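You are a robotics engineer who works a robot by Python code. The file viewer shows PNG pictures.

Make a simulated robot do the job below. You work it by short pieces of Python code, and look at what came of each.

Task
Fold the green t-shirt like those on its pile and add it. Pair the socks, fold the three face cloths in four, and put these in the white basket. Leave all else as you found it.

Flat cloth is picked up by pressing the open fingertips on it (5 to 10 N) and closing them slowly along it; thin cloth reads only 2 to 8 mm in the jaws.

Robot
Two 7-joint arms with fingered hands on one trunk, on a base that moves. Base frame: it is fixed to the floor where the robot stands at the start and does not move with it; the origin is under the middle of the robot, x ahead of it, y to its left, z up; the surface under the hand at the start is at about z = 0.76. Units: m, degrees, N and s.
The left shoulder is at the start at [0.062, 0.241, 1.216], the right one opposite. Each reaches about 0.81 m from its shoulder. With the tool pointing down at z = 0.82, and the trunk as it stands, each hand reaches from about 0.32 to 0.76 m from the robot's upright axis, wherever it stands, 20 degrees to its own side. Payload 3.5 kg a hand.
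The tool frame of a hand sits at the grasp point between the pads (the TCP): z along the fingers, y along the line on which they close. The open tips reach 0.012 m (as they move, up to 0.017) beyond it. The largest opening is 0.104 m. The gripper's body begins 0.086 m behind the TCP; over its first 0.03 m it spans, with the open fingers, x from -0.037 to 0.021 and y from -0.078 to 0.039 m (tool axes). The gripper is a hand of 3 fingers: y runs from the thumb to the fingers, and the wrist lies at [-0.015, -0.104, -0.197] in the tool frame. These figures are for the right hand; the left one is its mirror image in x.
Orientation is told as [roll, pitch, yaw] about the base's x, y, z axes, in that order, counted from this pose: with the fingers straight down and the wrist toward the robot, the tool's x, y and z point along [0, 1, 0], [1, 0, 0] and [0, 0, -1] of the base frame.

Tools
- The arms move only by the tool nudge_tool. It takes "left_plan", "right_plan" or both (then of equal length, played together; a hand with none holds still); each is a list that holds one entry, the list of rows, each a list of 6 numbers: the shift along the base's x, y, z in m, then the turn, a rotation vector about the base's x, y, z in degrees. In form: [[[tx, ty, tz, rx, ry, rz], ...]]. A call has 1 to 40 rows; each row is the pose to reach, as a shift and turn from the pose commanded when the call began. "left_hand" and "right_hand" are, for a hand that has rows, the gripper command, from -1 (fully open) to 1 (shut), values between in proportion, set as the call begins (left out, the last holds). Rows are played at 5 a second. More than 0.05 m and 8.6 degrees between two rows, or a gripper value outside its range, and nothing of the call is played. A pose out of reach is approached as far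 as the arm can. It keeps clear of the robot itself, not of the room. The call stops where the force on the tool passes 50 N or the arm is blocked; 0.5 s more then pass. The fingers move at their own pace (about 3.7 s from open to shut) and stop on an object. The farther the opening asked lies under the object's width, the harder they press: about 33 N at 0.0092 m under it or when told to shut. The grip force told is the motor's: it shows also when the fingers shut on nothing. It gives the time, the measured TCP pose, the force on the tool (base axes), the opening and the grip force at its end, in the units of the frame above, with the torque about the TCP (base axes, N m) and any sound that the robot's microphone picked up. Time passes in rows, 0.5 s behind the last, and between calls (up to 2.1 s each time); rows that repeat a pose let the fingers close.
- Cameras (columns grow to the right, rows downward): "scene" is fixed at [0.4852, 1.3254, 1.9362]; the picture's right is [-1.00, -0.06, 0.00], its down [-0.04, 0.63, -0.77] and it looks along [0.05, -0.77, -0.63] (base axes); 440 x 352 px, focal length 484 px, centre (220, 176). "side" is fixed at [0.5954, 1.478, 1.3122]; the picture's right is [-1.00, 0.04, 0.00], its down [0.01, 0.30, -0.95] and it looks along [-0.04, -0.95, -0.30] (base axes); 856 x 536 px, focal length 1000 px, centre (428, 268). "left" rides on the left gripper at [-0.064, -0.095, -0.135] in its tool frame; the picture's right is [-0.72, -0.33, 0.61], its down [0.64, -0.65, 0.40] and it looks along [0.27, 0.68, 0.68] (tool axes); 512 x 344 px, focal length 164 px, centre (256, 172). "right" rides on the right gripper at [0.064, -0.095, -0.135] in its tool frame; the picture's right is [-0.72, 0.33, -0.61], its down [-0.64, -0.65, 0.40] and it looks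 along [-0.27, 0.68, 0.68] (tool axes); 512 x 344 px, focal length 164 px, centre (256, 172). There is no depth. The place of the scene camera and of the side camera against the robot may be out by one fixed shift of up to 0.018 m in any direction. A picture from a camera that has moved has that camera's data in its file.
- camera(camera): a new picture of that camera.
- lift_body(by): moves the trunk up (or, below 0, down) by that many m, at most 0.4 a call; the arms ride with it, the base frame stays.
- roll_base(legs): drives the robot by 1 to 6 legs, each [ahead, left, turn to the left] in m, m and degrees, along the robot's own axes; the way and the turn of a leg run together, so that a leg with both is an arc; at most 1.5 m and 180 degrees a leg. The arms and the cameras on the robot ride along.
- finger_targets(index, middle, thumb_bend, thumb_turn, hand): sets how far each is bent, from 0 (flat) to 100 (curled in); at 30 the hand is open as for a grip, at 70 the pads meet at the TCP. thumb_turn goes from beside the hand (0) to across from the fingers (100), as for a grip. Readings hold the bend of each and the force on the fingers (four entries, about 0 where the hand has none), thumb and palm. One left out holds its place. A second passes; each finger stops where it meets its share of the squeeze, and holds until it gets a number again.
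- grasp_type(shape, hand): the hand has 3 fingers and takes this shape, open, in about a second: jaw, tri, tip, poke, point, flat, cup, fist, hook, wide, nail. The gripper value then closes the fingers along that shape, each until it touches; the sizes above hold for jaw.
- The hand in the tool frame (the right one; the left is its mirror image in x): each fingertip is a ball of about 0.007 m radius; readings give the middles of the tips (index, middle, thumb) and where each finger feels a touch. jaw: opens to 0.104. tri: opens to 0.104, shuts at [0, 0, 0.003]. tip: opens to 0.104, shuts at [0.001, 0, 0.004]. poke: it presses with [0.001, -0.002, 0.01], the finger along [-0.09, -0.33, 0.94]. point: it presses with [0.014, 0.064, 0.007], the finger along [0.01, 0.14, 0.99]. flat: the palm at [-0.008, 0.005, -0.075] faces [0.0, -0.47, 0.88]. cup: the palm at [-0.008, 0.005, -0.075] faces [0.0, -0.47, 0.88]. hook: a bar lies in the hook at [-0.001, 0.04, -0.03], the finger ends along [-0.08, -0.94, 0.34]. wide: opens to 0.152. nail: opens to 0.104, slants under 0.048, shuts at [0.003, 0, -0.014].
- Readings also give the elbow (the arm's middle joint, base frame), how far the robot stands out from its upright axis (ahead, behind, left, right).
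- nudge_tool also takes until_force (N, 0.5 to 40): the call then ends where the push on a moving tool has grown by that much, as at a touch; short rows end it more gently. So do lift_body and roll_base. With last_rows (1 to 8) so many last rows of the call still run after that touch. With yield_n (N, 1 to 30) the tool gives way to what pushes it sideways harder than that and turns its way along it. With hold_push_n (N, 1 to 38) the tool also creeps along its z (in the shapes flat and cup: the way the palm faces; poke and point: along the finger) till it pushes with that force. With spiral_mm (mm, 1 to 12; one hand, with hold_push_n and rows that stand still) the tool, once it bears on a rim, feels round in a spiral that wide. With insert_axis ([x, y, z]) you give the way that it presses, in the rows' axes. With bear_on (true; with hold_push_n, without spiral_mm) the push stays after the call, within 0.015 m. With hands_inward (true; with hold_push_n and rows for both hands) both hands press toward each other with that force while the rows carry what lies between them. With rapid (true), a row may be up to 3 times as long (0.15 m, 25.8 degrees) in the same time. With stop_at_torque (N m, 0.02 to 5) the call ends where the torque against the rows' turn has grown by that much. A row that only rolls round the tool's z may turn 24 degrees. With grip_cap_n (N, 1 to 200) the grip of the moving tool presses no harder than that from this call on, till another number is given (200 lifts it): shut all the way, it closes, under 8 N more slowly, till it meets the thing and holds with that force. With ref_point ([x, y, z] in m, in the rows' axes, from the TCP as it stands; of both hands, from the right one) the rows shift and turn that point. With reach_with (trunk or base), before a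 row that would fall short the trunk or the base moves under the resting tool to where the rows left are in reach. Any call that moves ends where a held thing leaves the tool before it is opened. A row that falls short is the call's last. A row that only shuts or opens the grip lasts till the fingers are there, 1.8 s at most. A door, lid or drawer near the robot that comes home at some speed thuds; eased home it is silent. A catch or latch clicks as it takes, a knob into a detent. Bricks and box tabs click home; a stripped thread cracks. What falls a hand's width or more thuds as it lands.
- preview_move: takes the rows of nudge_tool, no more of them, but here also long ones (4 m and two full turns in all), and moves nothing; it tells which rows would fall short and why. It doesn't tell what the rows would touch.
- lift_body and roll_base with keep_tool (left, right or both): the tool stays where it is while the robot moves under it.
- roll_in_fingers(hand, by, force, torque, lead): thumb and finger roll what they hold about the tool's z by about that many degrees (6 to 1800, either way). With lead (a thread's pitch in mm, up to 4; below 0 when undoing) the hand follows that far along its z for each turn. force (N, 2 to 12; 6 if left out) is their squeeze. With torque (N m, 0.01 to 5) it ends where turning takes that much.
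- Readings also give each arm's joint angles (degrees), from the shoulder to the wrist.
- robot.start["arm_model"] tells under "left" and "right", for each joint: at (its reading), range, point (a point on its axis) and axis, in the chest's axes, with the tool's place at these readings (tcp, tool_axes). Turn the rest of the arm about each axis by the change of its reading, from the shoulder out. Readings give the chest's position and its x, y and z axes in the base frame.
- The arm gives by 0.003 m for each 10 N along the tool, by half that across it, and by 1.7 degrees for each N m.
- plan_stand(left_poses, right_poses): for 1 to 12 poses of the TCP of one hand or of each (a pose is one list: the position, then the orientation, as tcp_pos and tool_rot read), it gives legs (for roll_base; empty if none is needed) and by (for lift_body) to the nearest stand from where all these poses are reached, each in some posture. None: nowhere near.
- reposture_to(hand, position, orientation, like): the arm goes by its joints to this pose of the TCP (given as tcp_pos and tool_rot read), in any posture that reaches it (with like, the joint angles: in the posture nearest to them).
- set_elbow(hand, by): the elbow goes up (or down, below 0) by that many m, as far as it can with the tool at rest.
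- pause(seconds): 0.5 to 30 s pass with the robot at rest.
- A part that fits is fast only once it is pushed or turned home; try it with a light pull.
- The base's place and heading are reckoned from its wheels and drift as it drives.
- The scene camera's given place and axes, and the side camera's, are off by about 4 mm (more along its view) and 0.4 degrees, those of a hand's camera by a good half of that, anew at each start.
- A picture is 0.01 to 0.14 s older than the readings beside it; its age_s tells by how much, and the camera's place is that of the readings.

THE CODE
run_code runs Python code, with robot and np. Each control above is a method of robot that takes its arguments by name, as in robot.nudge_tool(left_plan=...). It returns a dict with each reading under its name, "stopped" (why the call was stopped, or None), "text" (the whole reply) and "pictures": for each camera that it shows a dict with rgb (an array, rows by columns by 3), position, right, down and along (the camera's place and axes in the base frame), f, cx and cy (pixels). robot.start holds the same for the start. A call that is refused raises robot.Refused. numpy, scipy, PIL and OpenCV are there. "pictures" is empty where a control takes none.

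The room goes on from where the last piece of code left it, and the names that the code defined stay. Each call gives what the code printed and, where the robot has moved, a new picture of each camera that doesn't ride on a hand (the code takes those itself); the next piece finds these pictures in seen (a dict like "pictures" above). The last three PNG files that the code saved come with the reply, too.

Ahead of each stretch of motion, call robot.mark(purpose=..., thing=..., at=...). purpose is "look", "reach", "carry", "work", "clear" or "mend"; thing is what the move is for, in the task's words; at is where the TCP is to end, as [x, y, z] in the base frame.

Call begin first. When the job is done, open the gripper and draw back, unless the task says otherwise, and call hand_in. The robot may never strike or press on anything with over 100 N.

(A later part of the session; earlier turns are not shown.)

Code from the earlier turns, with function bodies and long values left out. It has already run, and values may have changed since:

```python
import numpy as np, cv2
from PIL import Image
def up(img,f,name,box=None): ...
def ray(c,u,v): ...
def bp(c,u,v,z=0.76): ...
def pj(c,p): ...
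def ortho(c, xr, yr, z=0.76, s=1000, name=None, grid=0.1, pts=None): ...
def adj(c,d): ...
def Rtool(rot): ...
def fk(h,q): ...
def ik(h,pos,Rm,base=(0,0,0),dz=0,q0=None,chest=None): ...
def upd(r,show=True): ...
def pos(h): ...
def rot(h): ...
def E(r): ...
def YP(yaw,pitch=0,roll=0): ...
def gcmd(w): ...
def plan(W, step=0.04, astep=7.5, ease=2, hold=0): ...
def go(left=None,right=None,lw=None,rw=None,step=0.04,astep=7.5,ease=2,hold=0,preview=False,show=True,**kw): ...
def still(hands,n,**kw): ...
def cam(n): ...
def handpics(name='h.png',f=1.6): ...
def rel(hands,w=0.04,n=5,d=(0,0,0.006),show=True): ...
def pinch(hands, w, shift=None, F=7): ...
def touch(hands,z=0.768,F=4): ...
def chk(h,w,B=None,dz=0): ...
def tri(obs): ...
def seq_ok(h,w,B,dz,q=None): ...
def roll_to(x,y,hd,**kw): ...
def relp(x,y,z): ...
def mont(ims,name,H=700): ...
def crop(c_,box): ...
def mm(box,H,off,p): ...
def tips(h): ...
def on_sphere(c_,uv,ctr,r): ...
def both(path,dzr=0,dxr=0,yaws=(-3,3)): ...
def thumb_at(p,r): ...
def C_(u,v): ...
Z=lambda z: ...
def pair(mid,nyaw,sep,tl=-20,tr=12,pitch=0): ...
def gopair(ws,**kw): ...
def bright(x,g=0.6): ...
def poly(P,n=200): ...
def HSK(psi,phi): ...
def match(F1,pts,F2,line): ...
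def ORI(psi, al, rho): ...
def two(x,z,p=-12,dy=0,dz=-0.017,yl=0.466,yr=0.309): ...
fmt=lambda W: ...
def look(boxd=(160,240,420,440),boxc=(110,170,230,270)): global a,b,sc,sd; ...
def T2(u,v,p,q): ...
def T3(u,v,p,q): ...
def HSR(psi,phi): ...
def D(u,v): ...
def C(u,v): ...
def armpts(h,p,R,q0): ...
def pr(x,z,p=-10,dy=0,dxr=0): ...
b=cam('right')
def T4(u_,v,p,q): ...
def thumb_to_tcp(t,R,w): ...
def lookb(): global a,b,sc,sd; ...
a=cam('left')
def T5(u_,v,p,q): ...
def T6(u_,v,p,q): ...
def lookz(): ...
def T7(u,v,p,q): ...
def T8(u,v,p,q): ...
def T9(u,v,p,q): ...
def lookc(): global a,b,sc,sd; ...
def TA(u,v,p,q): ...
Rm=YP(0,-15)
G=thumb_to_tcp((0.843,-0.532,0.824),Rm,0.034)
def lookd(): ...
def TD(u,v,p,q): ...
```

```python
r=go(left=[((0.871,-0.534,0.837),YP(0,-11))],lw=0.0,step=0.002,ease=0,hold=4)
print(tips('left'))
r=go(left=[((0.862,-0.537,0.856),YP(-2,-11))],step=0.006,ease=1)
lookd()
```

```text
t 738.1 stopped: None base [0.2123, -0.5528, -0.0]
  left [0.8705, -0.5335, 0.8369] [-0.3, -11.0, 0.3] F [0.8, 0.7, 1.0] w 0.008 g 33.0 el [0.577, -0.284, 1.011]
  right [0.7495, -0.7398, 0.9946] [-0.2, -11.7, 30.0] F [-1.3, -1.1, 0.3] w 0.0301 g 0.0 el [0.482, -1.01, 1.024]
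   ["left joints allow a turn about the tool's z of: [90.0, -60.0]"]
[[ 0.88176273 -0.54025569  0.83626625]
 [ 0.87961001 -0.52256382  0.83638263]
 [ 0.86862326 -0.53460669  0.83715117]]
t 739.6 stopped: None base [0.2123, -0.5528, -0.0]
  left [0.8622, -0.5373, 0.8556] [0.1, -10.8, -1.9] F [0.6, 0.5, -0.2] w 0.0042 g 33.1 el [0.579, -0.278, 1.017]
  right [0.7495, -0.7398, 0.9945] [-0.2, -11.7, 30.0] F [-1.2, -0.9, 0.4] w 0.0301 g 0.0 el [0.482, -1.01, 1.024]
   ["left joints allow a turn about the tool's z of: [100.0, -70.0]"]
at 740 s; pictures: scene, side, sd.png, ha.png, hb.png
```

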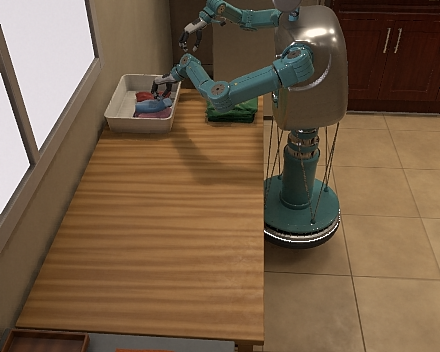

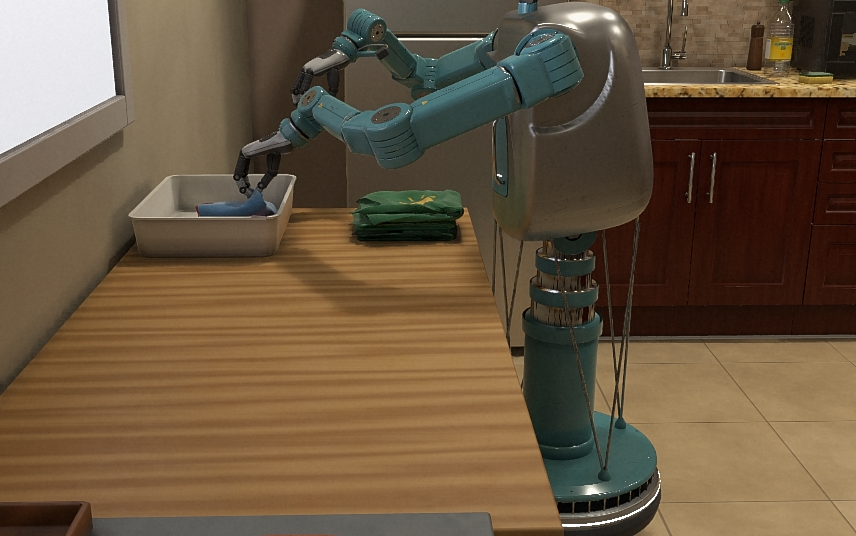

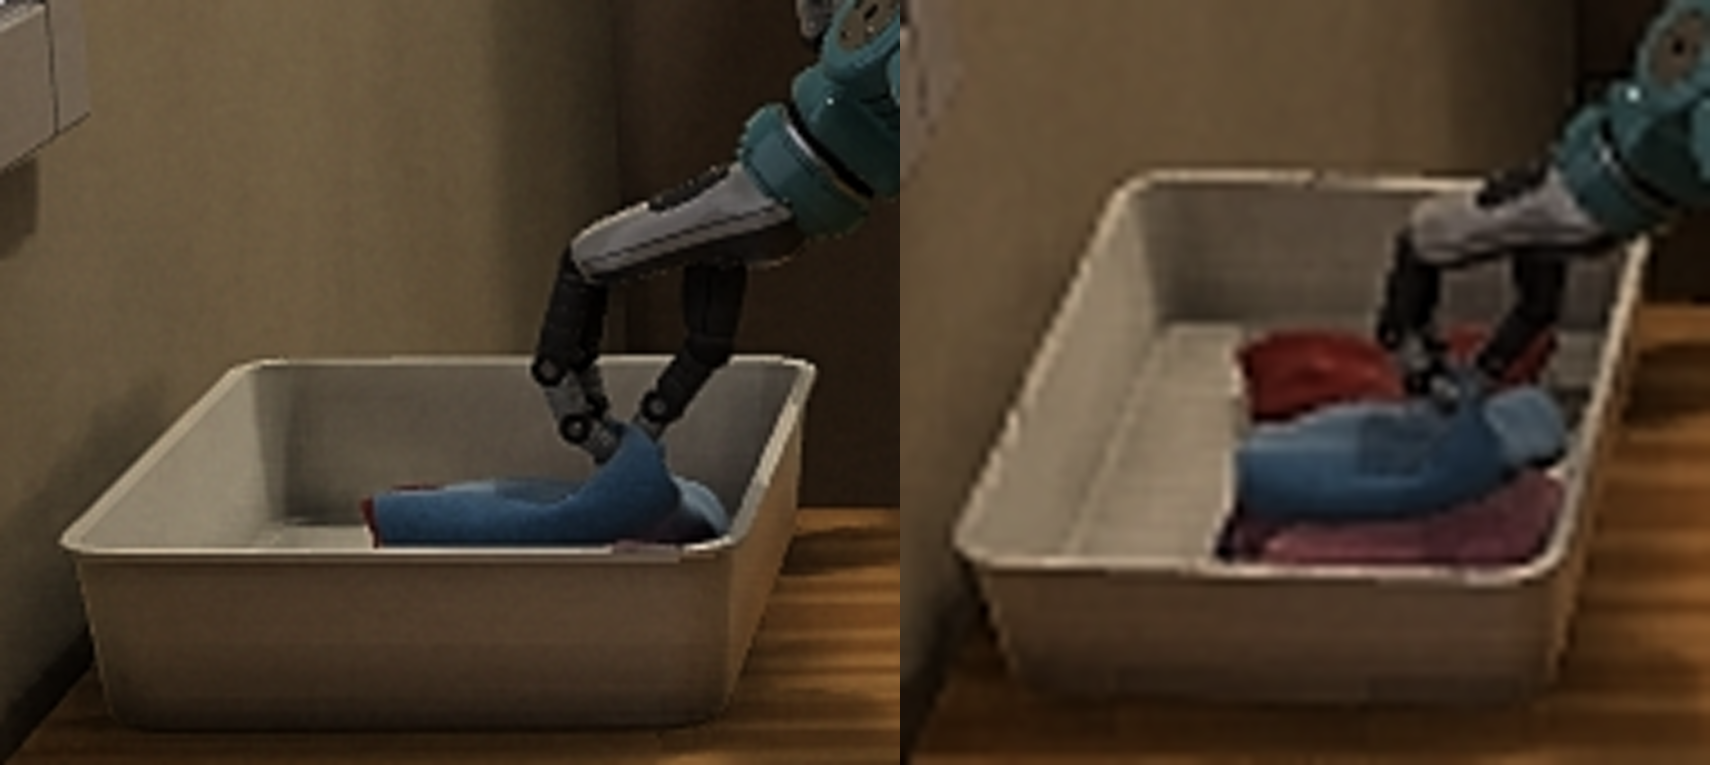

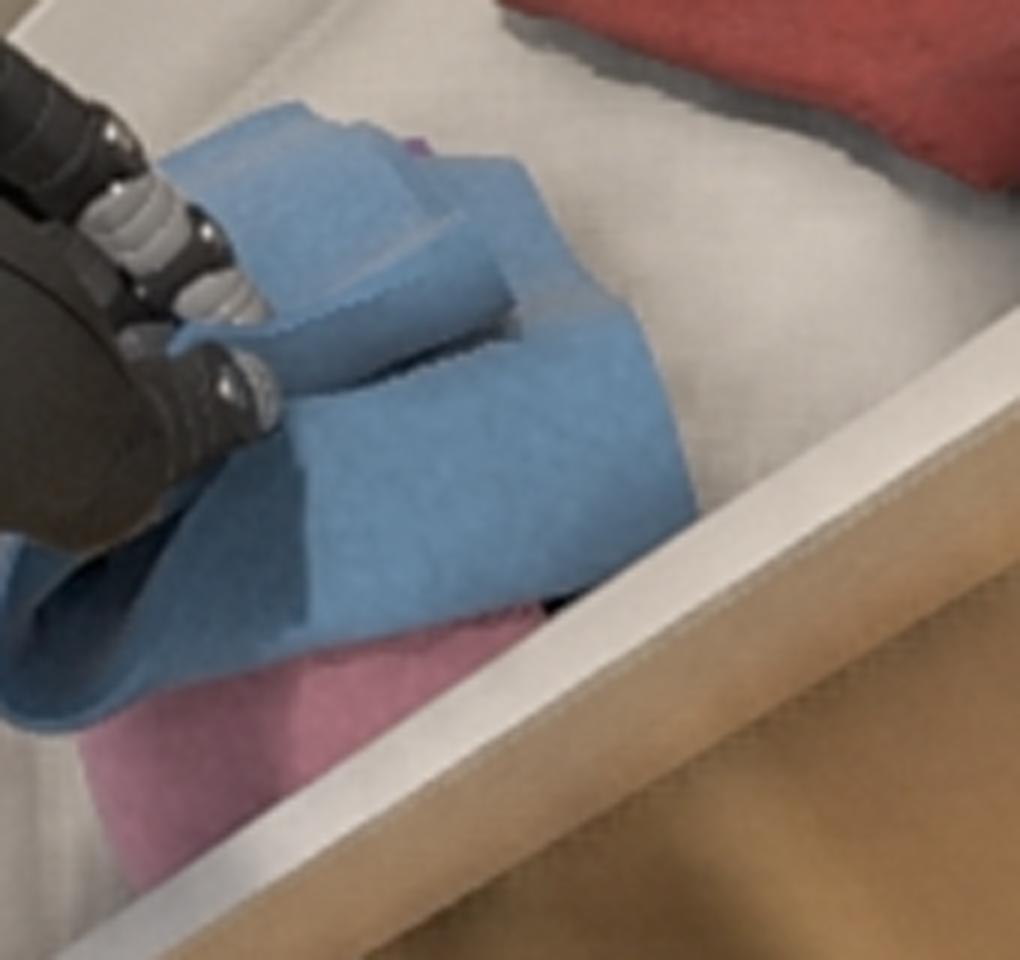

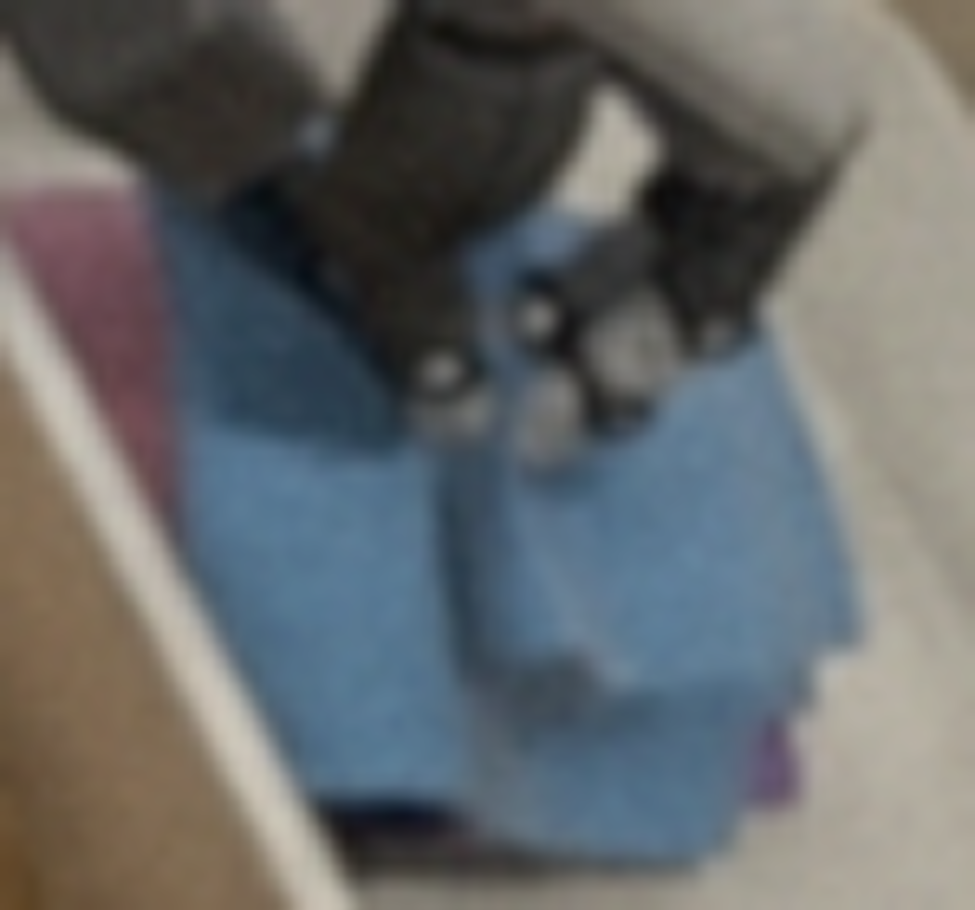

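```python
r=go(left=[((0.876,-0.536,0.846),YP(0,-10))],step=0.006,ease=1)
r=go(left=[((0.876,-0.536,0.848),YP(0,-9))],lw=0.04,step=0.002,astep=1.2,ease=0,hold=8)
print(tips('left'))
lookd()
```

```text
t 740.9 stopped: None base [0.2123, -0.5528, -0.0]
  left [0.8756, -0.5359, 0.8464] [0.1, -9.8, -0.1] F [0.3, -0.3, 0.2] w 0.0042 g 33.1 el [0.581, -0.29, 1.017]
  right [0.7494, -0.7398, 0.9946] [-0.2, -11.7, 30.0] F [-1.5, -1.2, 0.2] w 0.0301 g 0.1 el [0.482, -1.01, 1.024]
   ["left joints allow a turn about the tool's z of: [90.0, -60.0]"]
t 743.1 stopped: None base [0.2123, -0.5528, -0.0]
  left [0.8764, -0.5361, 0.8479] [0.1, -9.3, -0.1] F [0.5, 0.0, -0.5] w 0.0371 g 0.1 el [0.581, -0.291, 1.019]
  right [0.7495, -0.7398, 0.9945] [-0.2, -11.7, 30.0] F [-1.2, -1.1, 0.4] w 0.0301 g 0.1 el [0.482, -1.01, 1.024]
   ["left joints allow a turn about the tool's z of: [90.0, -60.0]"]
[[ 0.90249805 -0.54243857  0.84811111]
 [ 0.90266921 -0.52603834  0.84785946]
 [ 0.85117611 -0.53625022  0.84042518]]
at 743 s; pictures: scene, side, sd.png, ha.png, hb.png
```

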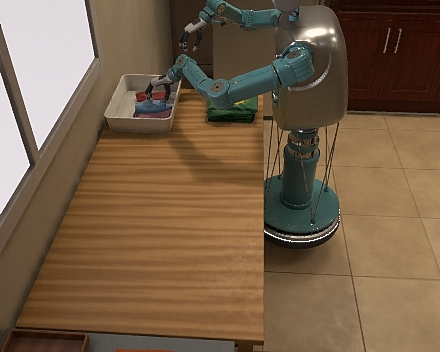

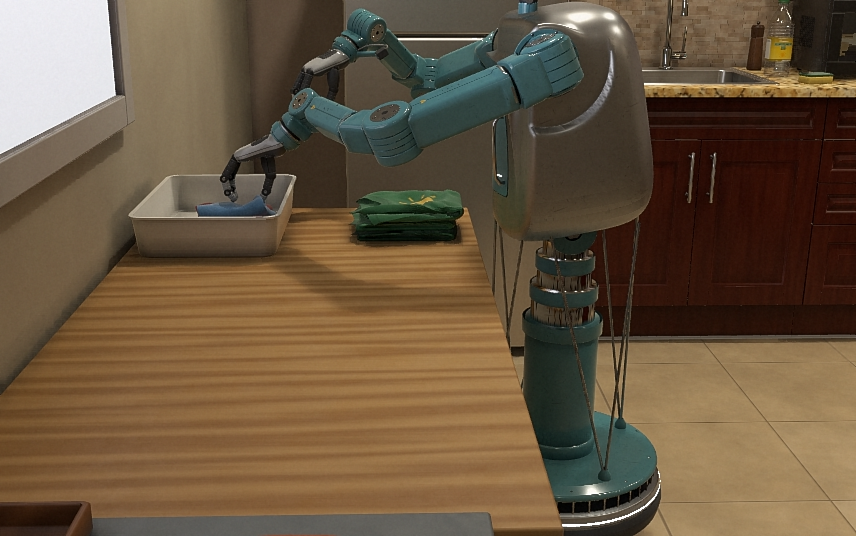

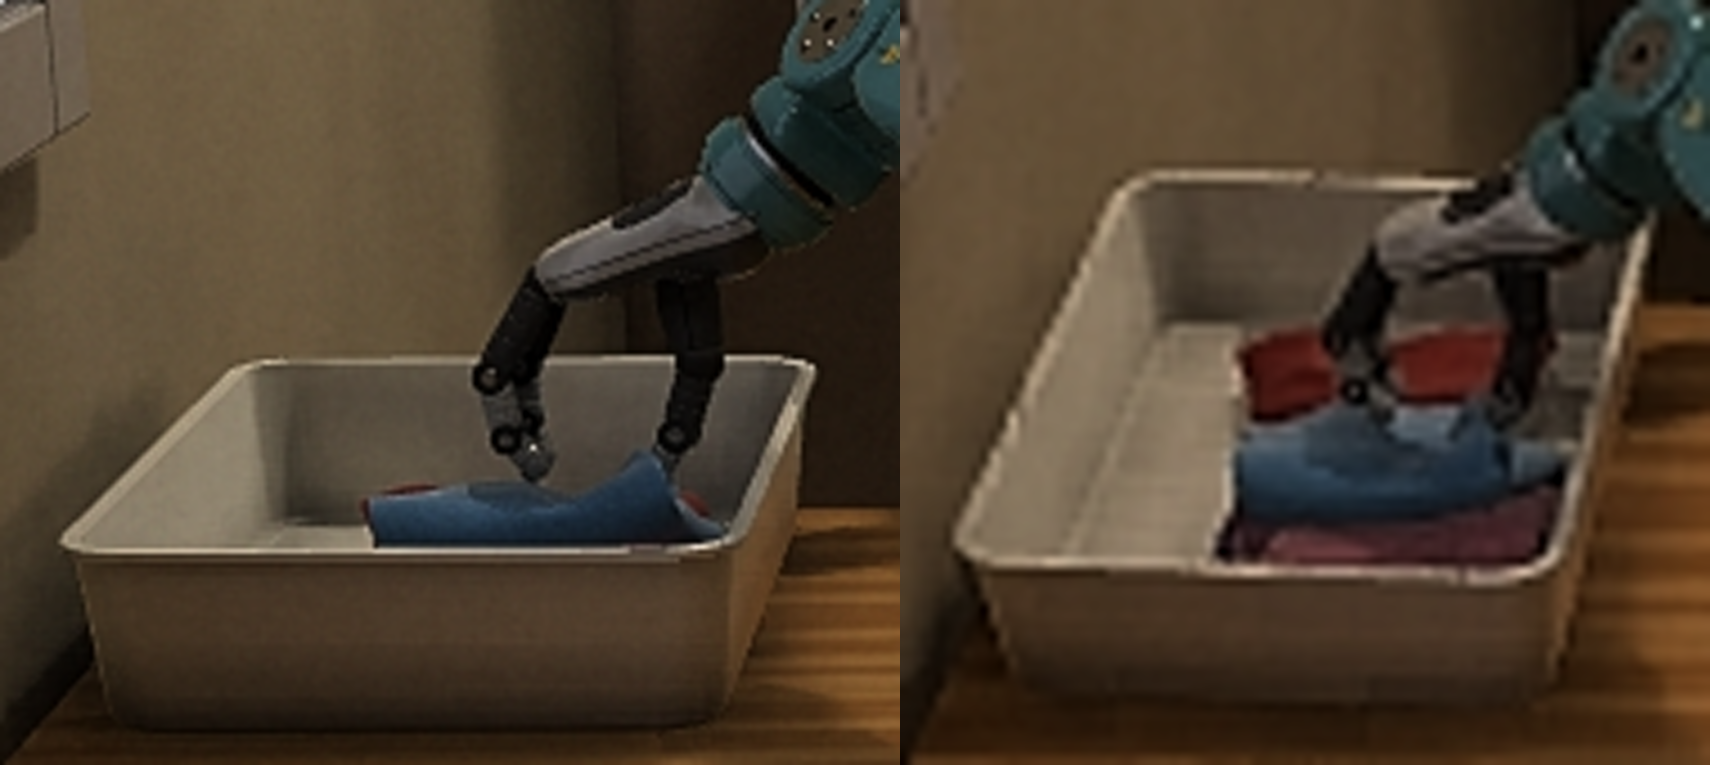

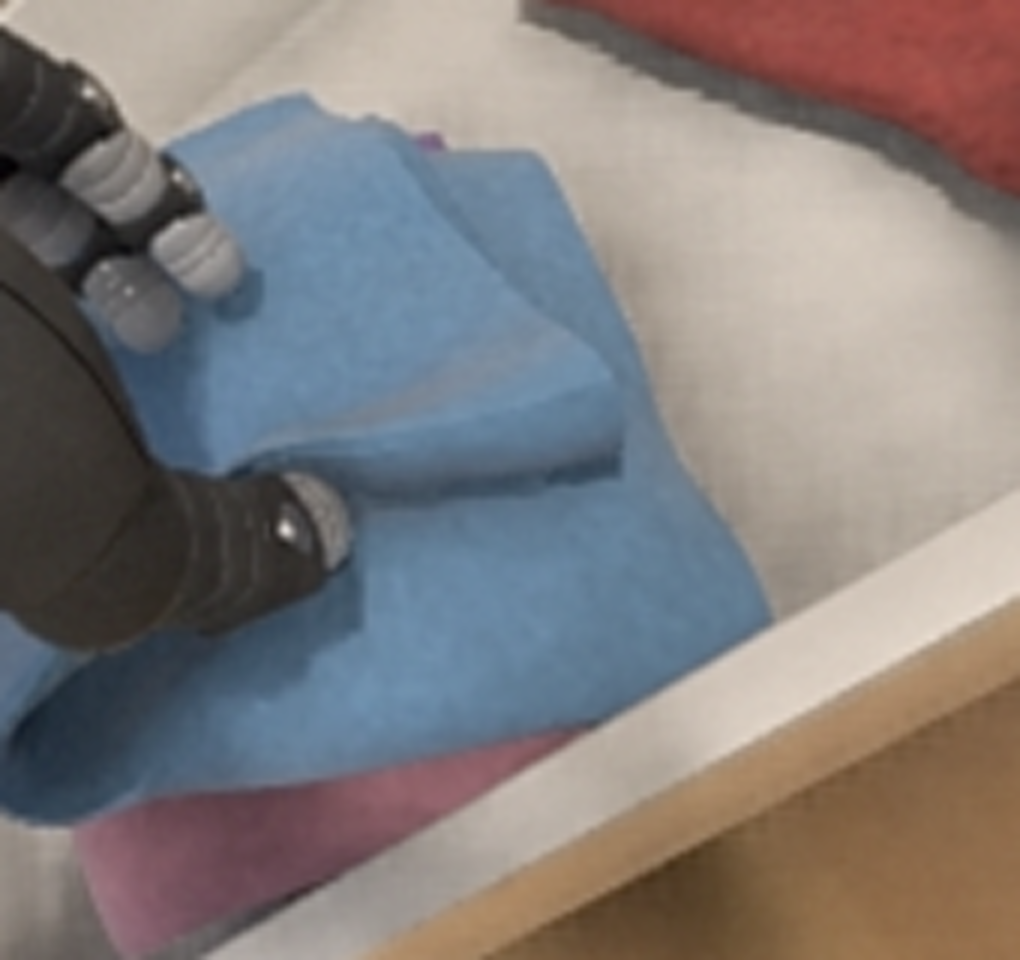

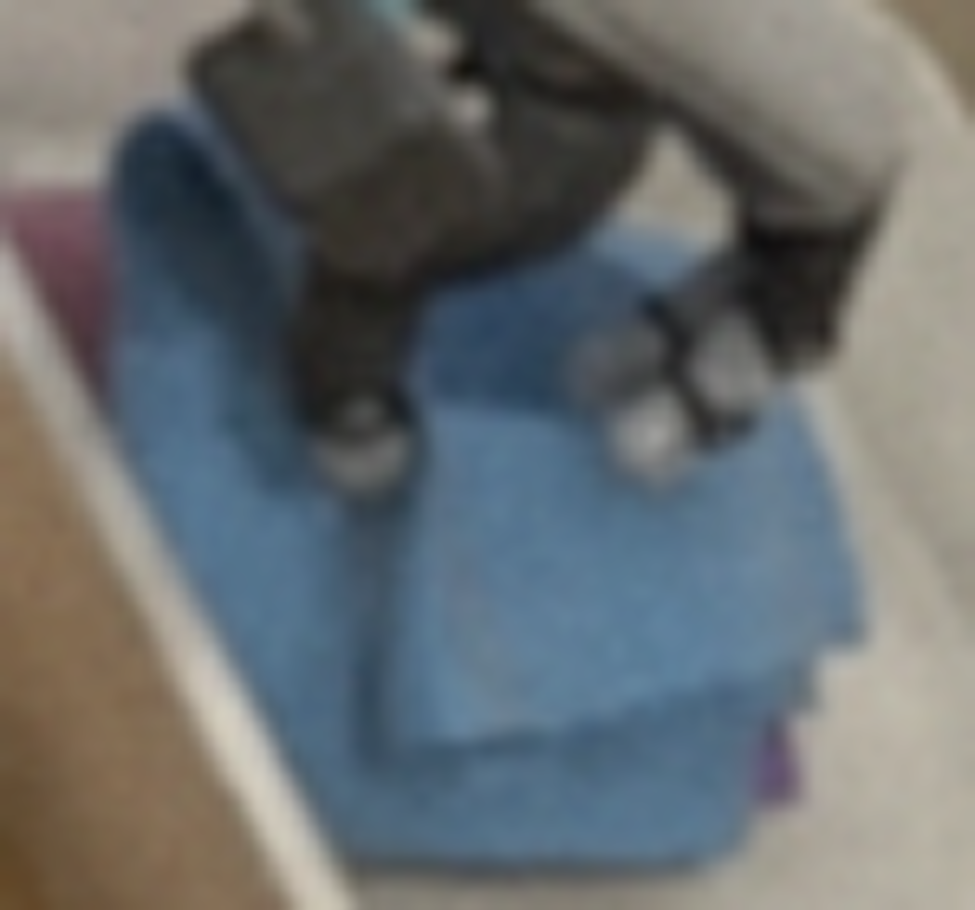

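```python
r=go(left=[((0.868,-0.536,0.842),YP(0,-9))],lw=0.0,step=0.0018,ease=0,hold=4)
print(tips('left'))
r=go(left=[((0.861,-0.538,0.858),YP(-2,-9))],step=0.006,ease=1)
lookd()
```

```text
t 745.4 stopped: None base [0.2123, -0.5528, -0.0]
  left [0.8678, -0.5359, 0.8423] [0.0, -8.9, -0.2] F [0.8, -0.5, 0.4] w 0.0 g 33.3 el [0.579, -0.288, 1.014]
  right [0.7495, -0.7398, 0.9945] [-0.2, -11.7, 30.0] F [-1.2, -1.1, 0.2] w 0.0301 g 0.0 el [0.482, -1.01, 1.024]
   ["left joints allow a turn about the tool's z of: [90.0, -60.0]"]
[[ 0.87177877 -0.54281393  0.83806834]
 [ 0.87107973 -0.52551139  0.83774698]
 [ 0.85729784 -0.53586334  0.83761884]]
t 746.6 stopped: None base [0.2123, -0.5528, -0.0]
  left [0.8611, -0.5379, 0.8576] [-0.4, -9.0, -1.6] F [1.3, -0.2, -1.0] w 0.0 g 32.9 el [0.581, -0.279, 1.022]
  right [0.7495, -0.7399, 0.9944] [-0.2, -11.7, 30.0] F [-1.3, -0.8, 0.0] w 0.0301 g 0.1 el [0.481, -1.01, 1.024]
   ["left joints allow a turn about the tool's z of: [90.0, -70.0]"]
at 747 s; pictures: scene, side, sd.png, ha.png, hb.png
```

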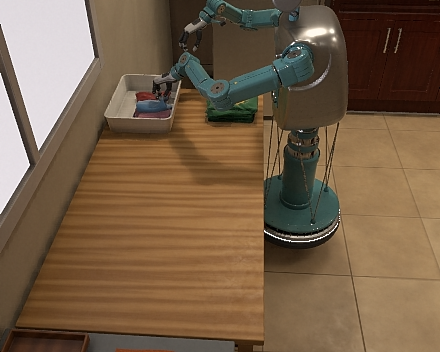

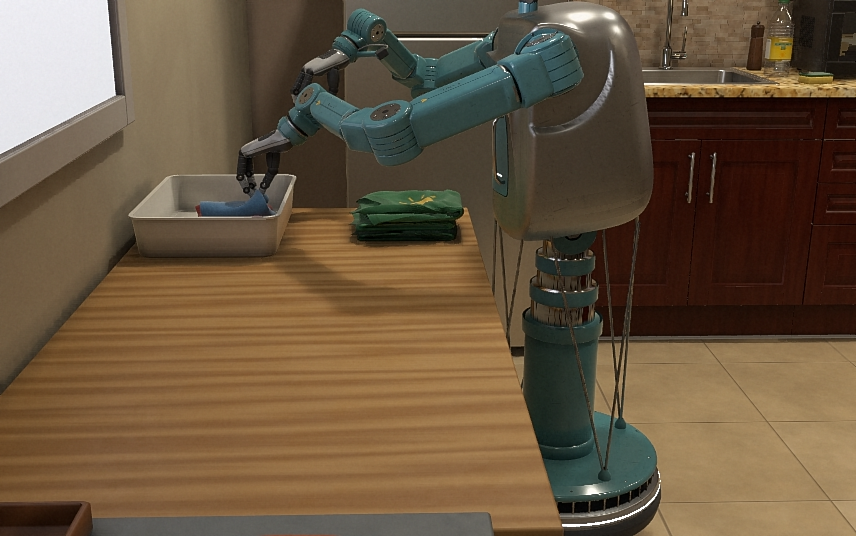

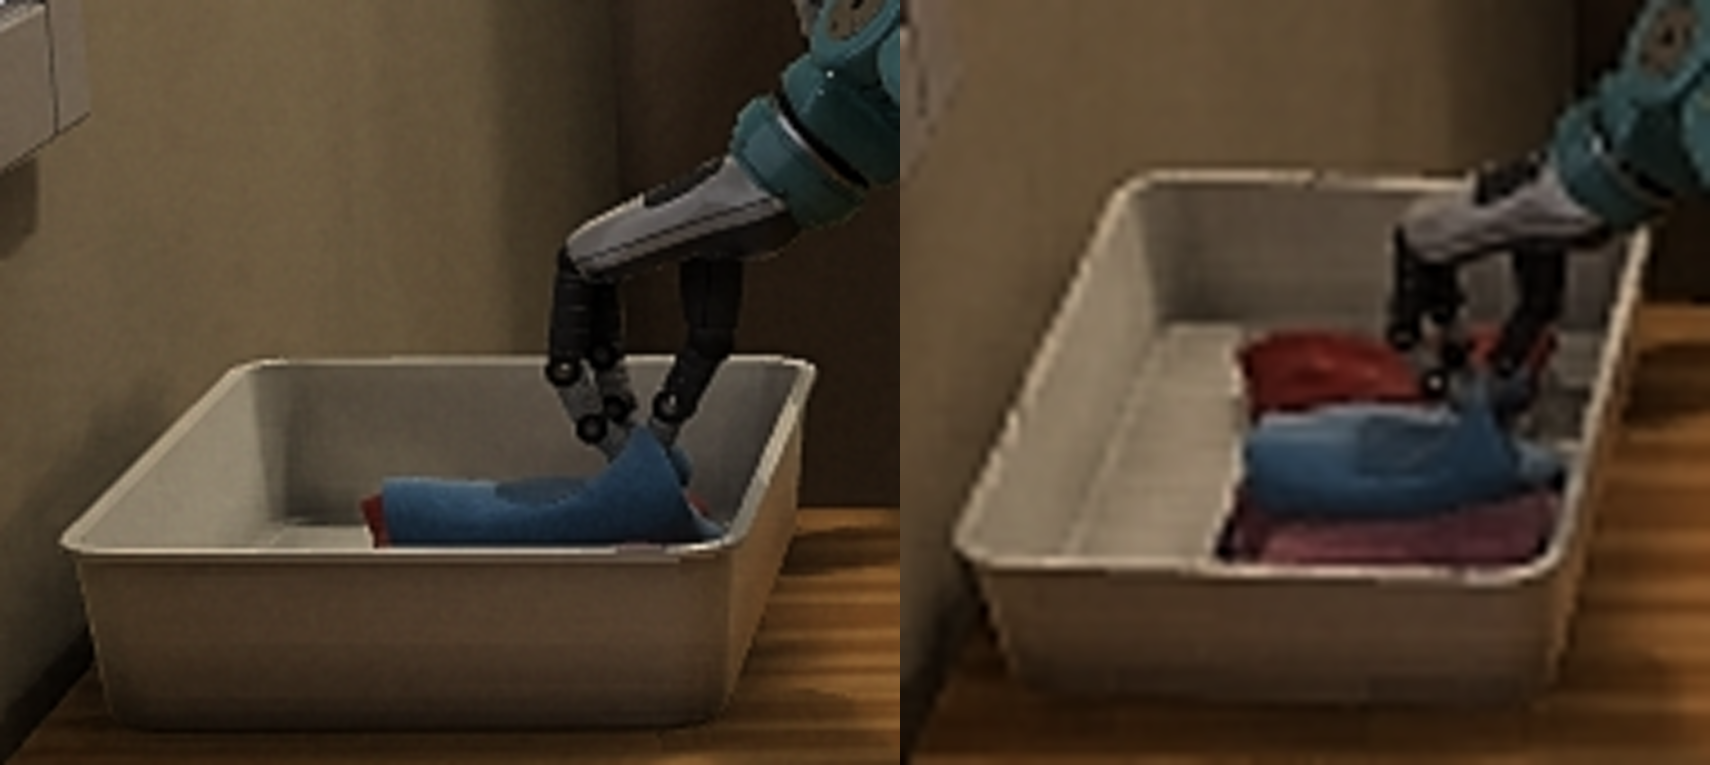

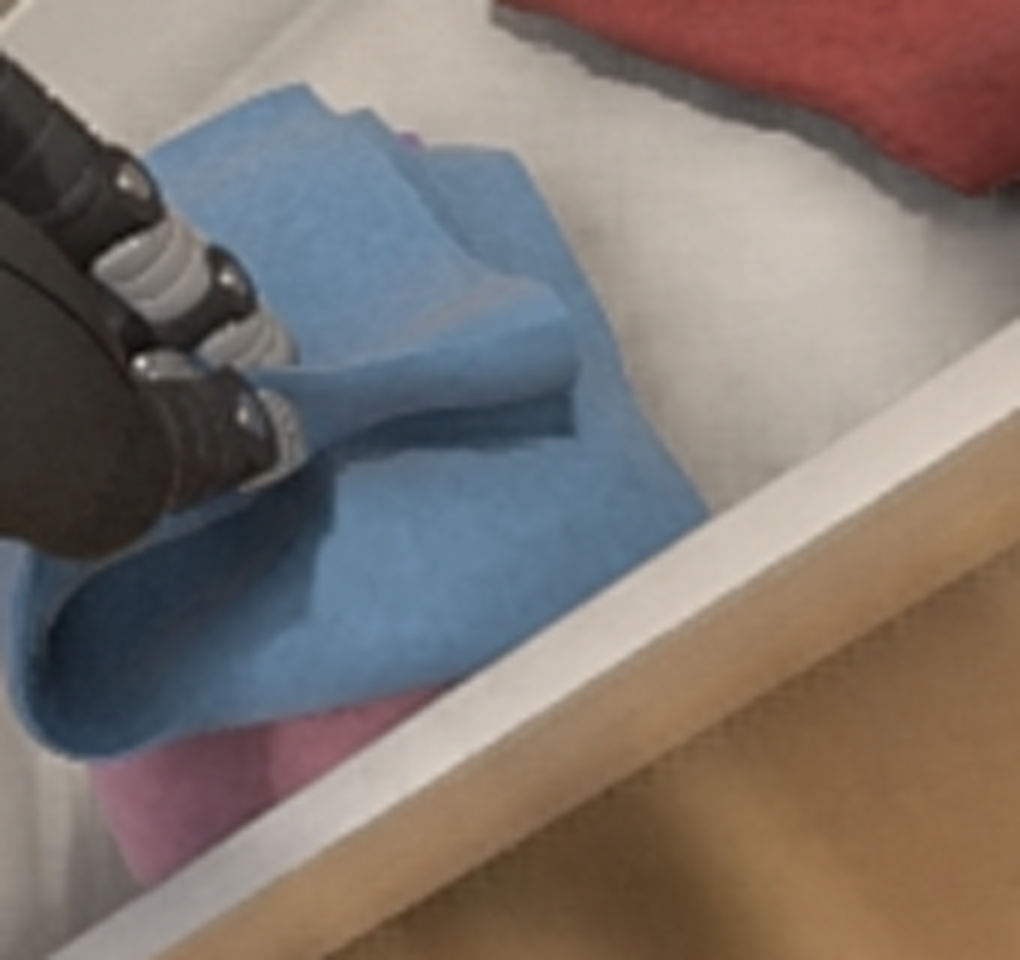

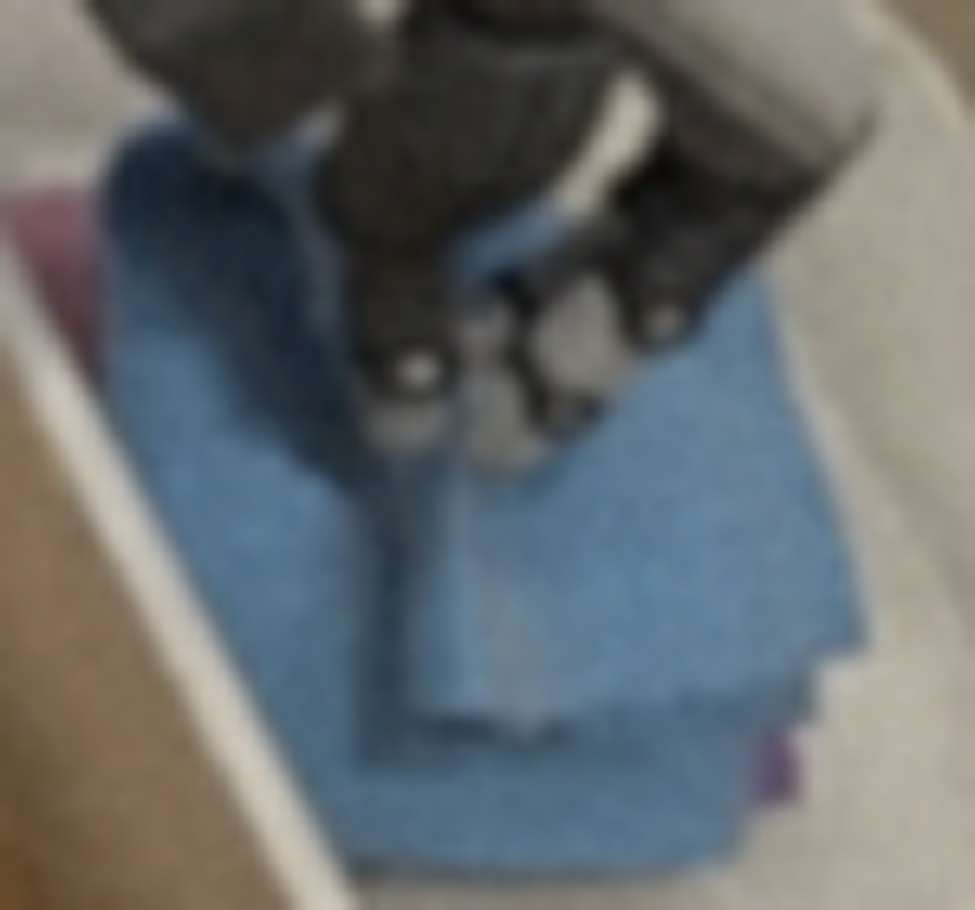

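```python
for nm,x in dict(topfold=(578,365,415,712),topcorner=(303,85,862,648),L2=(370,110,815,712),botcorner=(512,152,725,860)).items(): print(nm,TD(*x))
robot.mark(purpose='mend',thing='blue face cloth',at=[0.834,-0.556,0.862])
r=go(left=[((0.850,-0.546,0.874),YP(-4,-9)),((0.834,-0.556,0.866),YP(-7,-9))],step=0.006,ease=1)
lookd()
```

```text
topfold (array([ 0.8326, -0.5862,  0.84  ]), [np.float64(1.5), np.float64(0.6)])
topcorner (array([ 0.9523, -0.5756,  0.8283]), [np.float64(0.4), np.float64(0.2)])
L2 (array([ 0.9404, -0.584 ,  0.8177]), [np.float64(0.2), np.float64(0.1)])
botcorner (array([ 0.9206, -0.6025,  0.7938]), [np.float64(0.4), np.float64(0.2)])
t 748.6 stopped: None base [0.2123, -0.5528, -0.0]
  left [0.8337, -0.5565, 0.8661] [0.3, -8.9, -7.0] F [1.1, -0.2, -0.1] w 0.0 g 32.6 el [0.58, -0.276, 1.02]
  right [0.7495, -0.7398, 0.9945] [-0.2, -11.7, 30.0] F [-1.2, -1.0, 0.2] w 0.0301 g 0.0 el [0.481, -1.01, 1.024]
   ["left joints allow a turn about the tool's z of: [100.0, -80.0]"]
at 749 s; pictures: scene, side, sd.png, ha.png, hb.png
```

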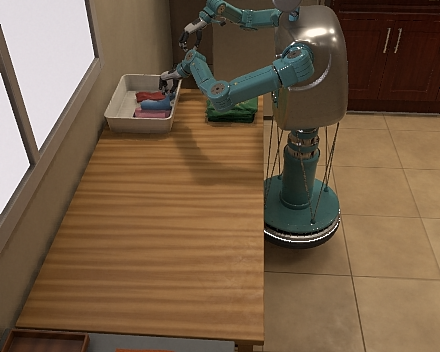

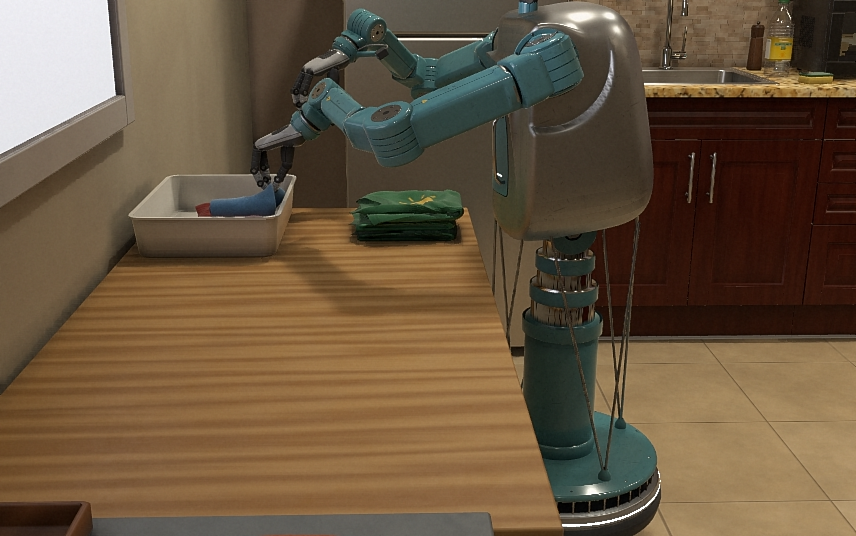

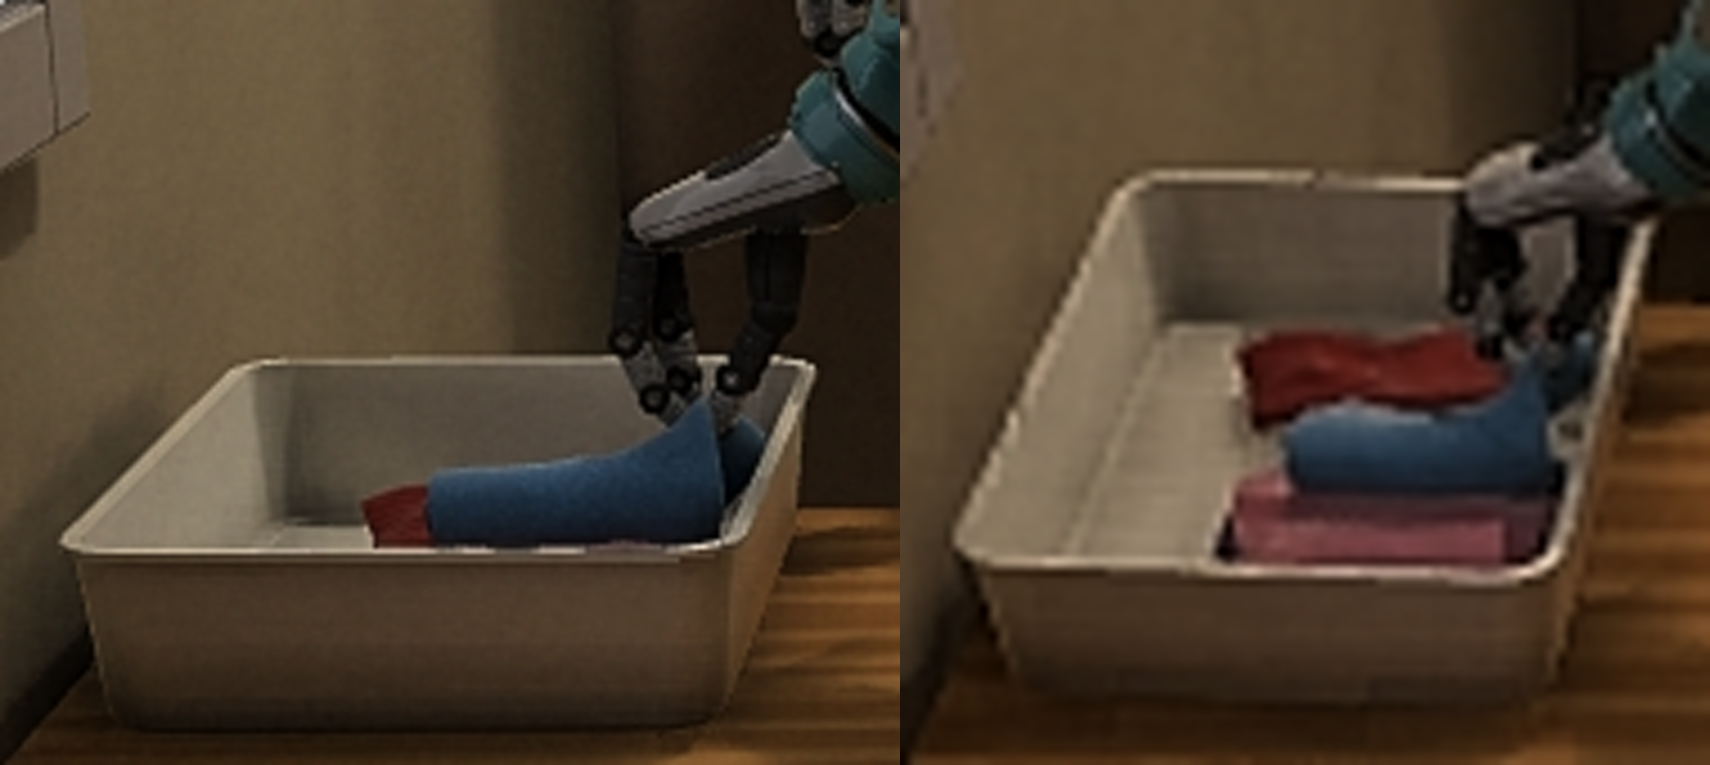

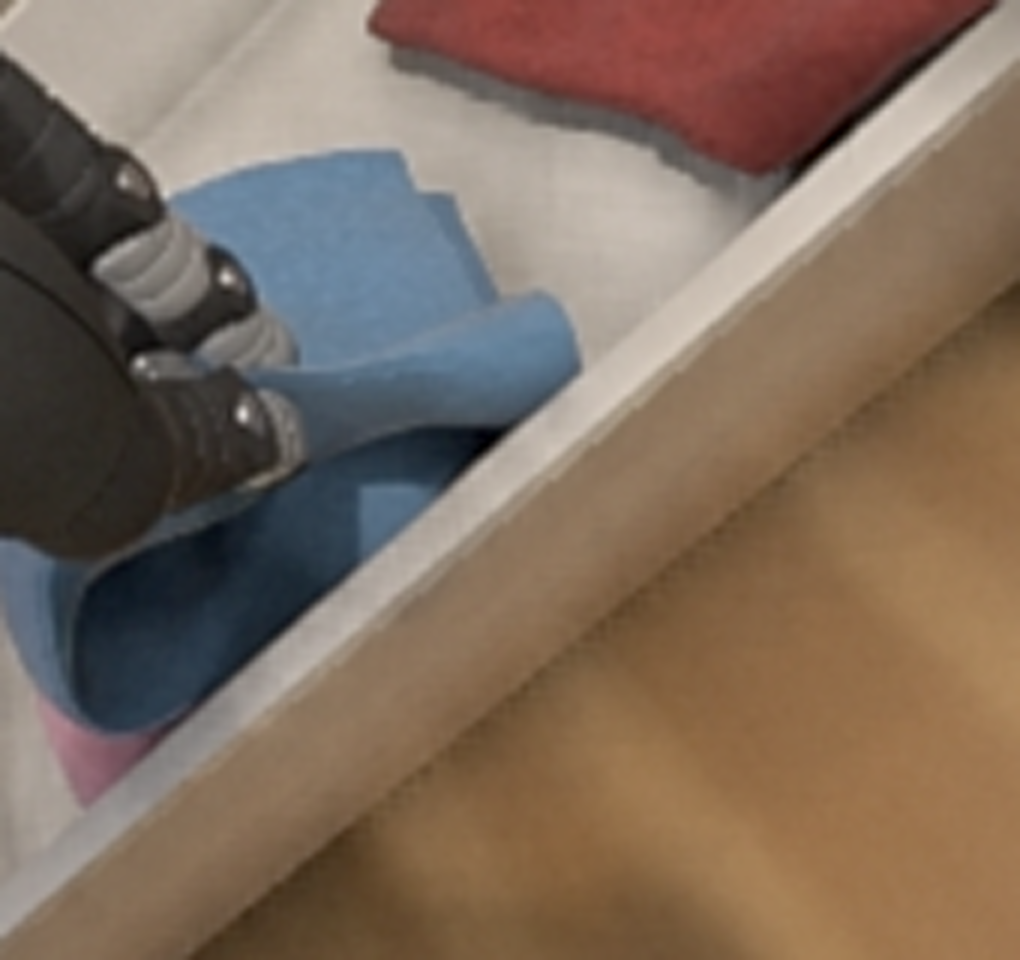

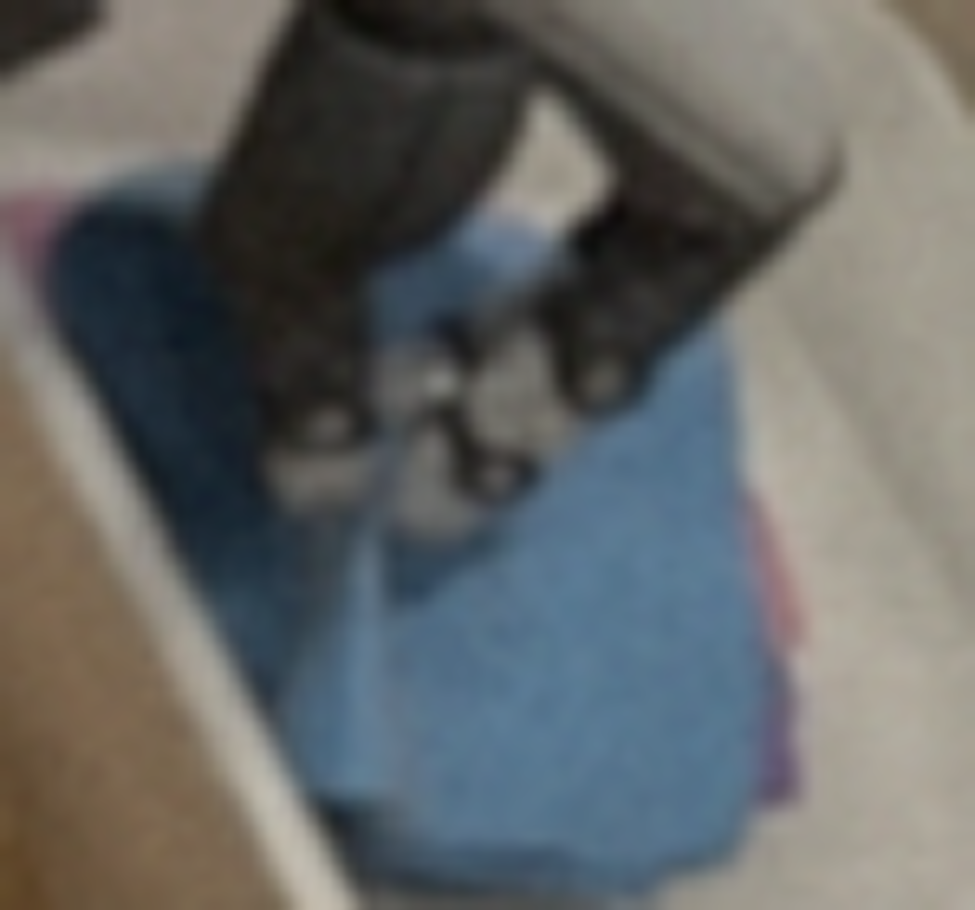

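```python
for nm,x in dict(topfold=(575,365,330,795),topcorner=(400,152,738,848),L2=(452,195,652,890)).items(): print(nm,TD(*x))
r=go(left=[((0.843,-0.555,0.856),YP(-4,-9)),((0.851,-0.553,0.841),YP(-2,-9))],step=0.005,ease=1)
lookd()
```

```text
topfold (array([ 0.805 , -0.6019,  0.845 ]), [np.float64(0.8), np.float64(0.4)])
topcorner (array([ 0.9106, -0.6068,  0.8072]), [np.float64(0.4), np.float64(0.2)])
L2 (array([ 0.8934, -0.6082,  0.7993]), [np.float64(0.1), np.float64(0.1)])
t 750.3 stopped: None base [0.2123, -0.5528, -0.0]
  left [0.8514, -0.5528, 0.8408] [-0.2, -8.9, -2.4] F [0.3, 0.1, 0.5] w 0.0 g 32.9 el [0.577, -0.29, 1.011]
  right [0.7495, -0.7398, 0.9945] [-0.2, -11.7, 30.0] F [-1.4, -1.0, 0.1] w 0.0301 g 0.2 el [0.481, -1.01, 1.024]
   ["left joints allow a turn about the tool's z of: [100.0, -70.0]"]
at 750 s; pictures: scene, side, sd.png, ha.png, hb.png
```

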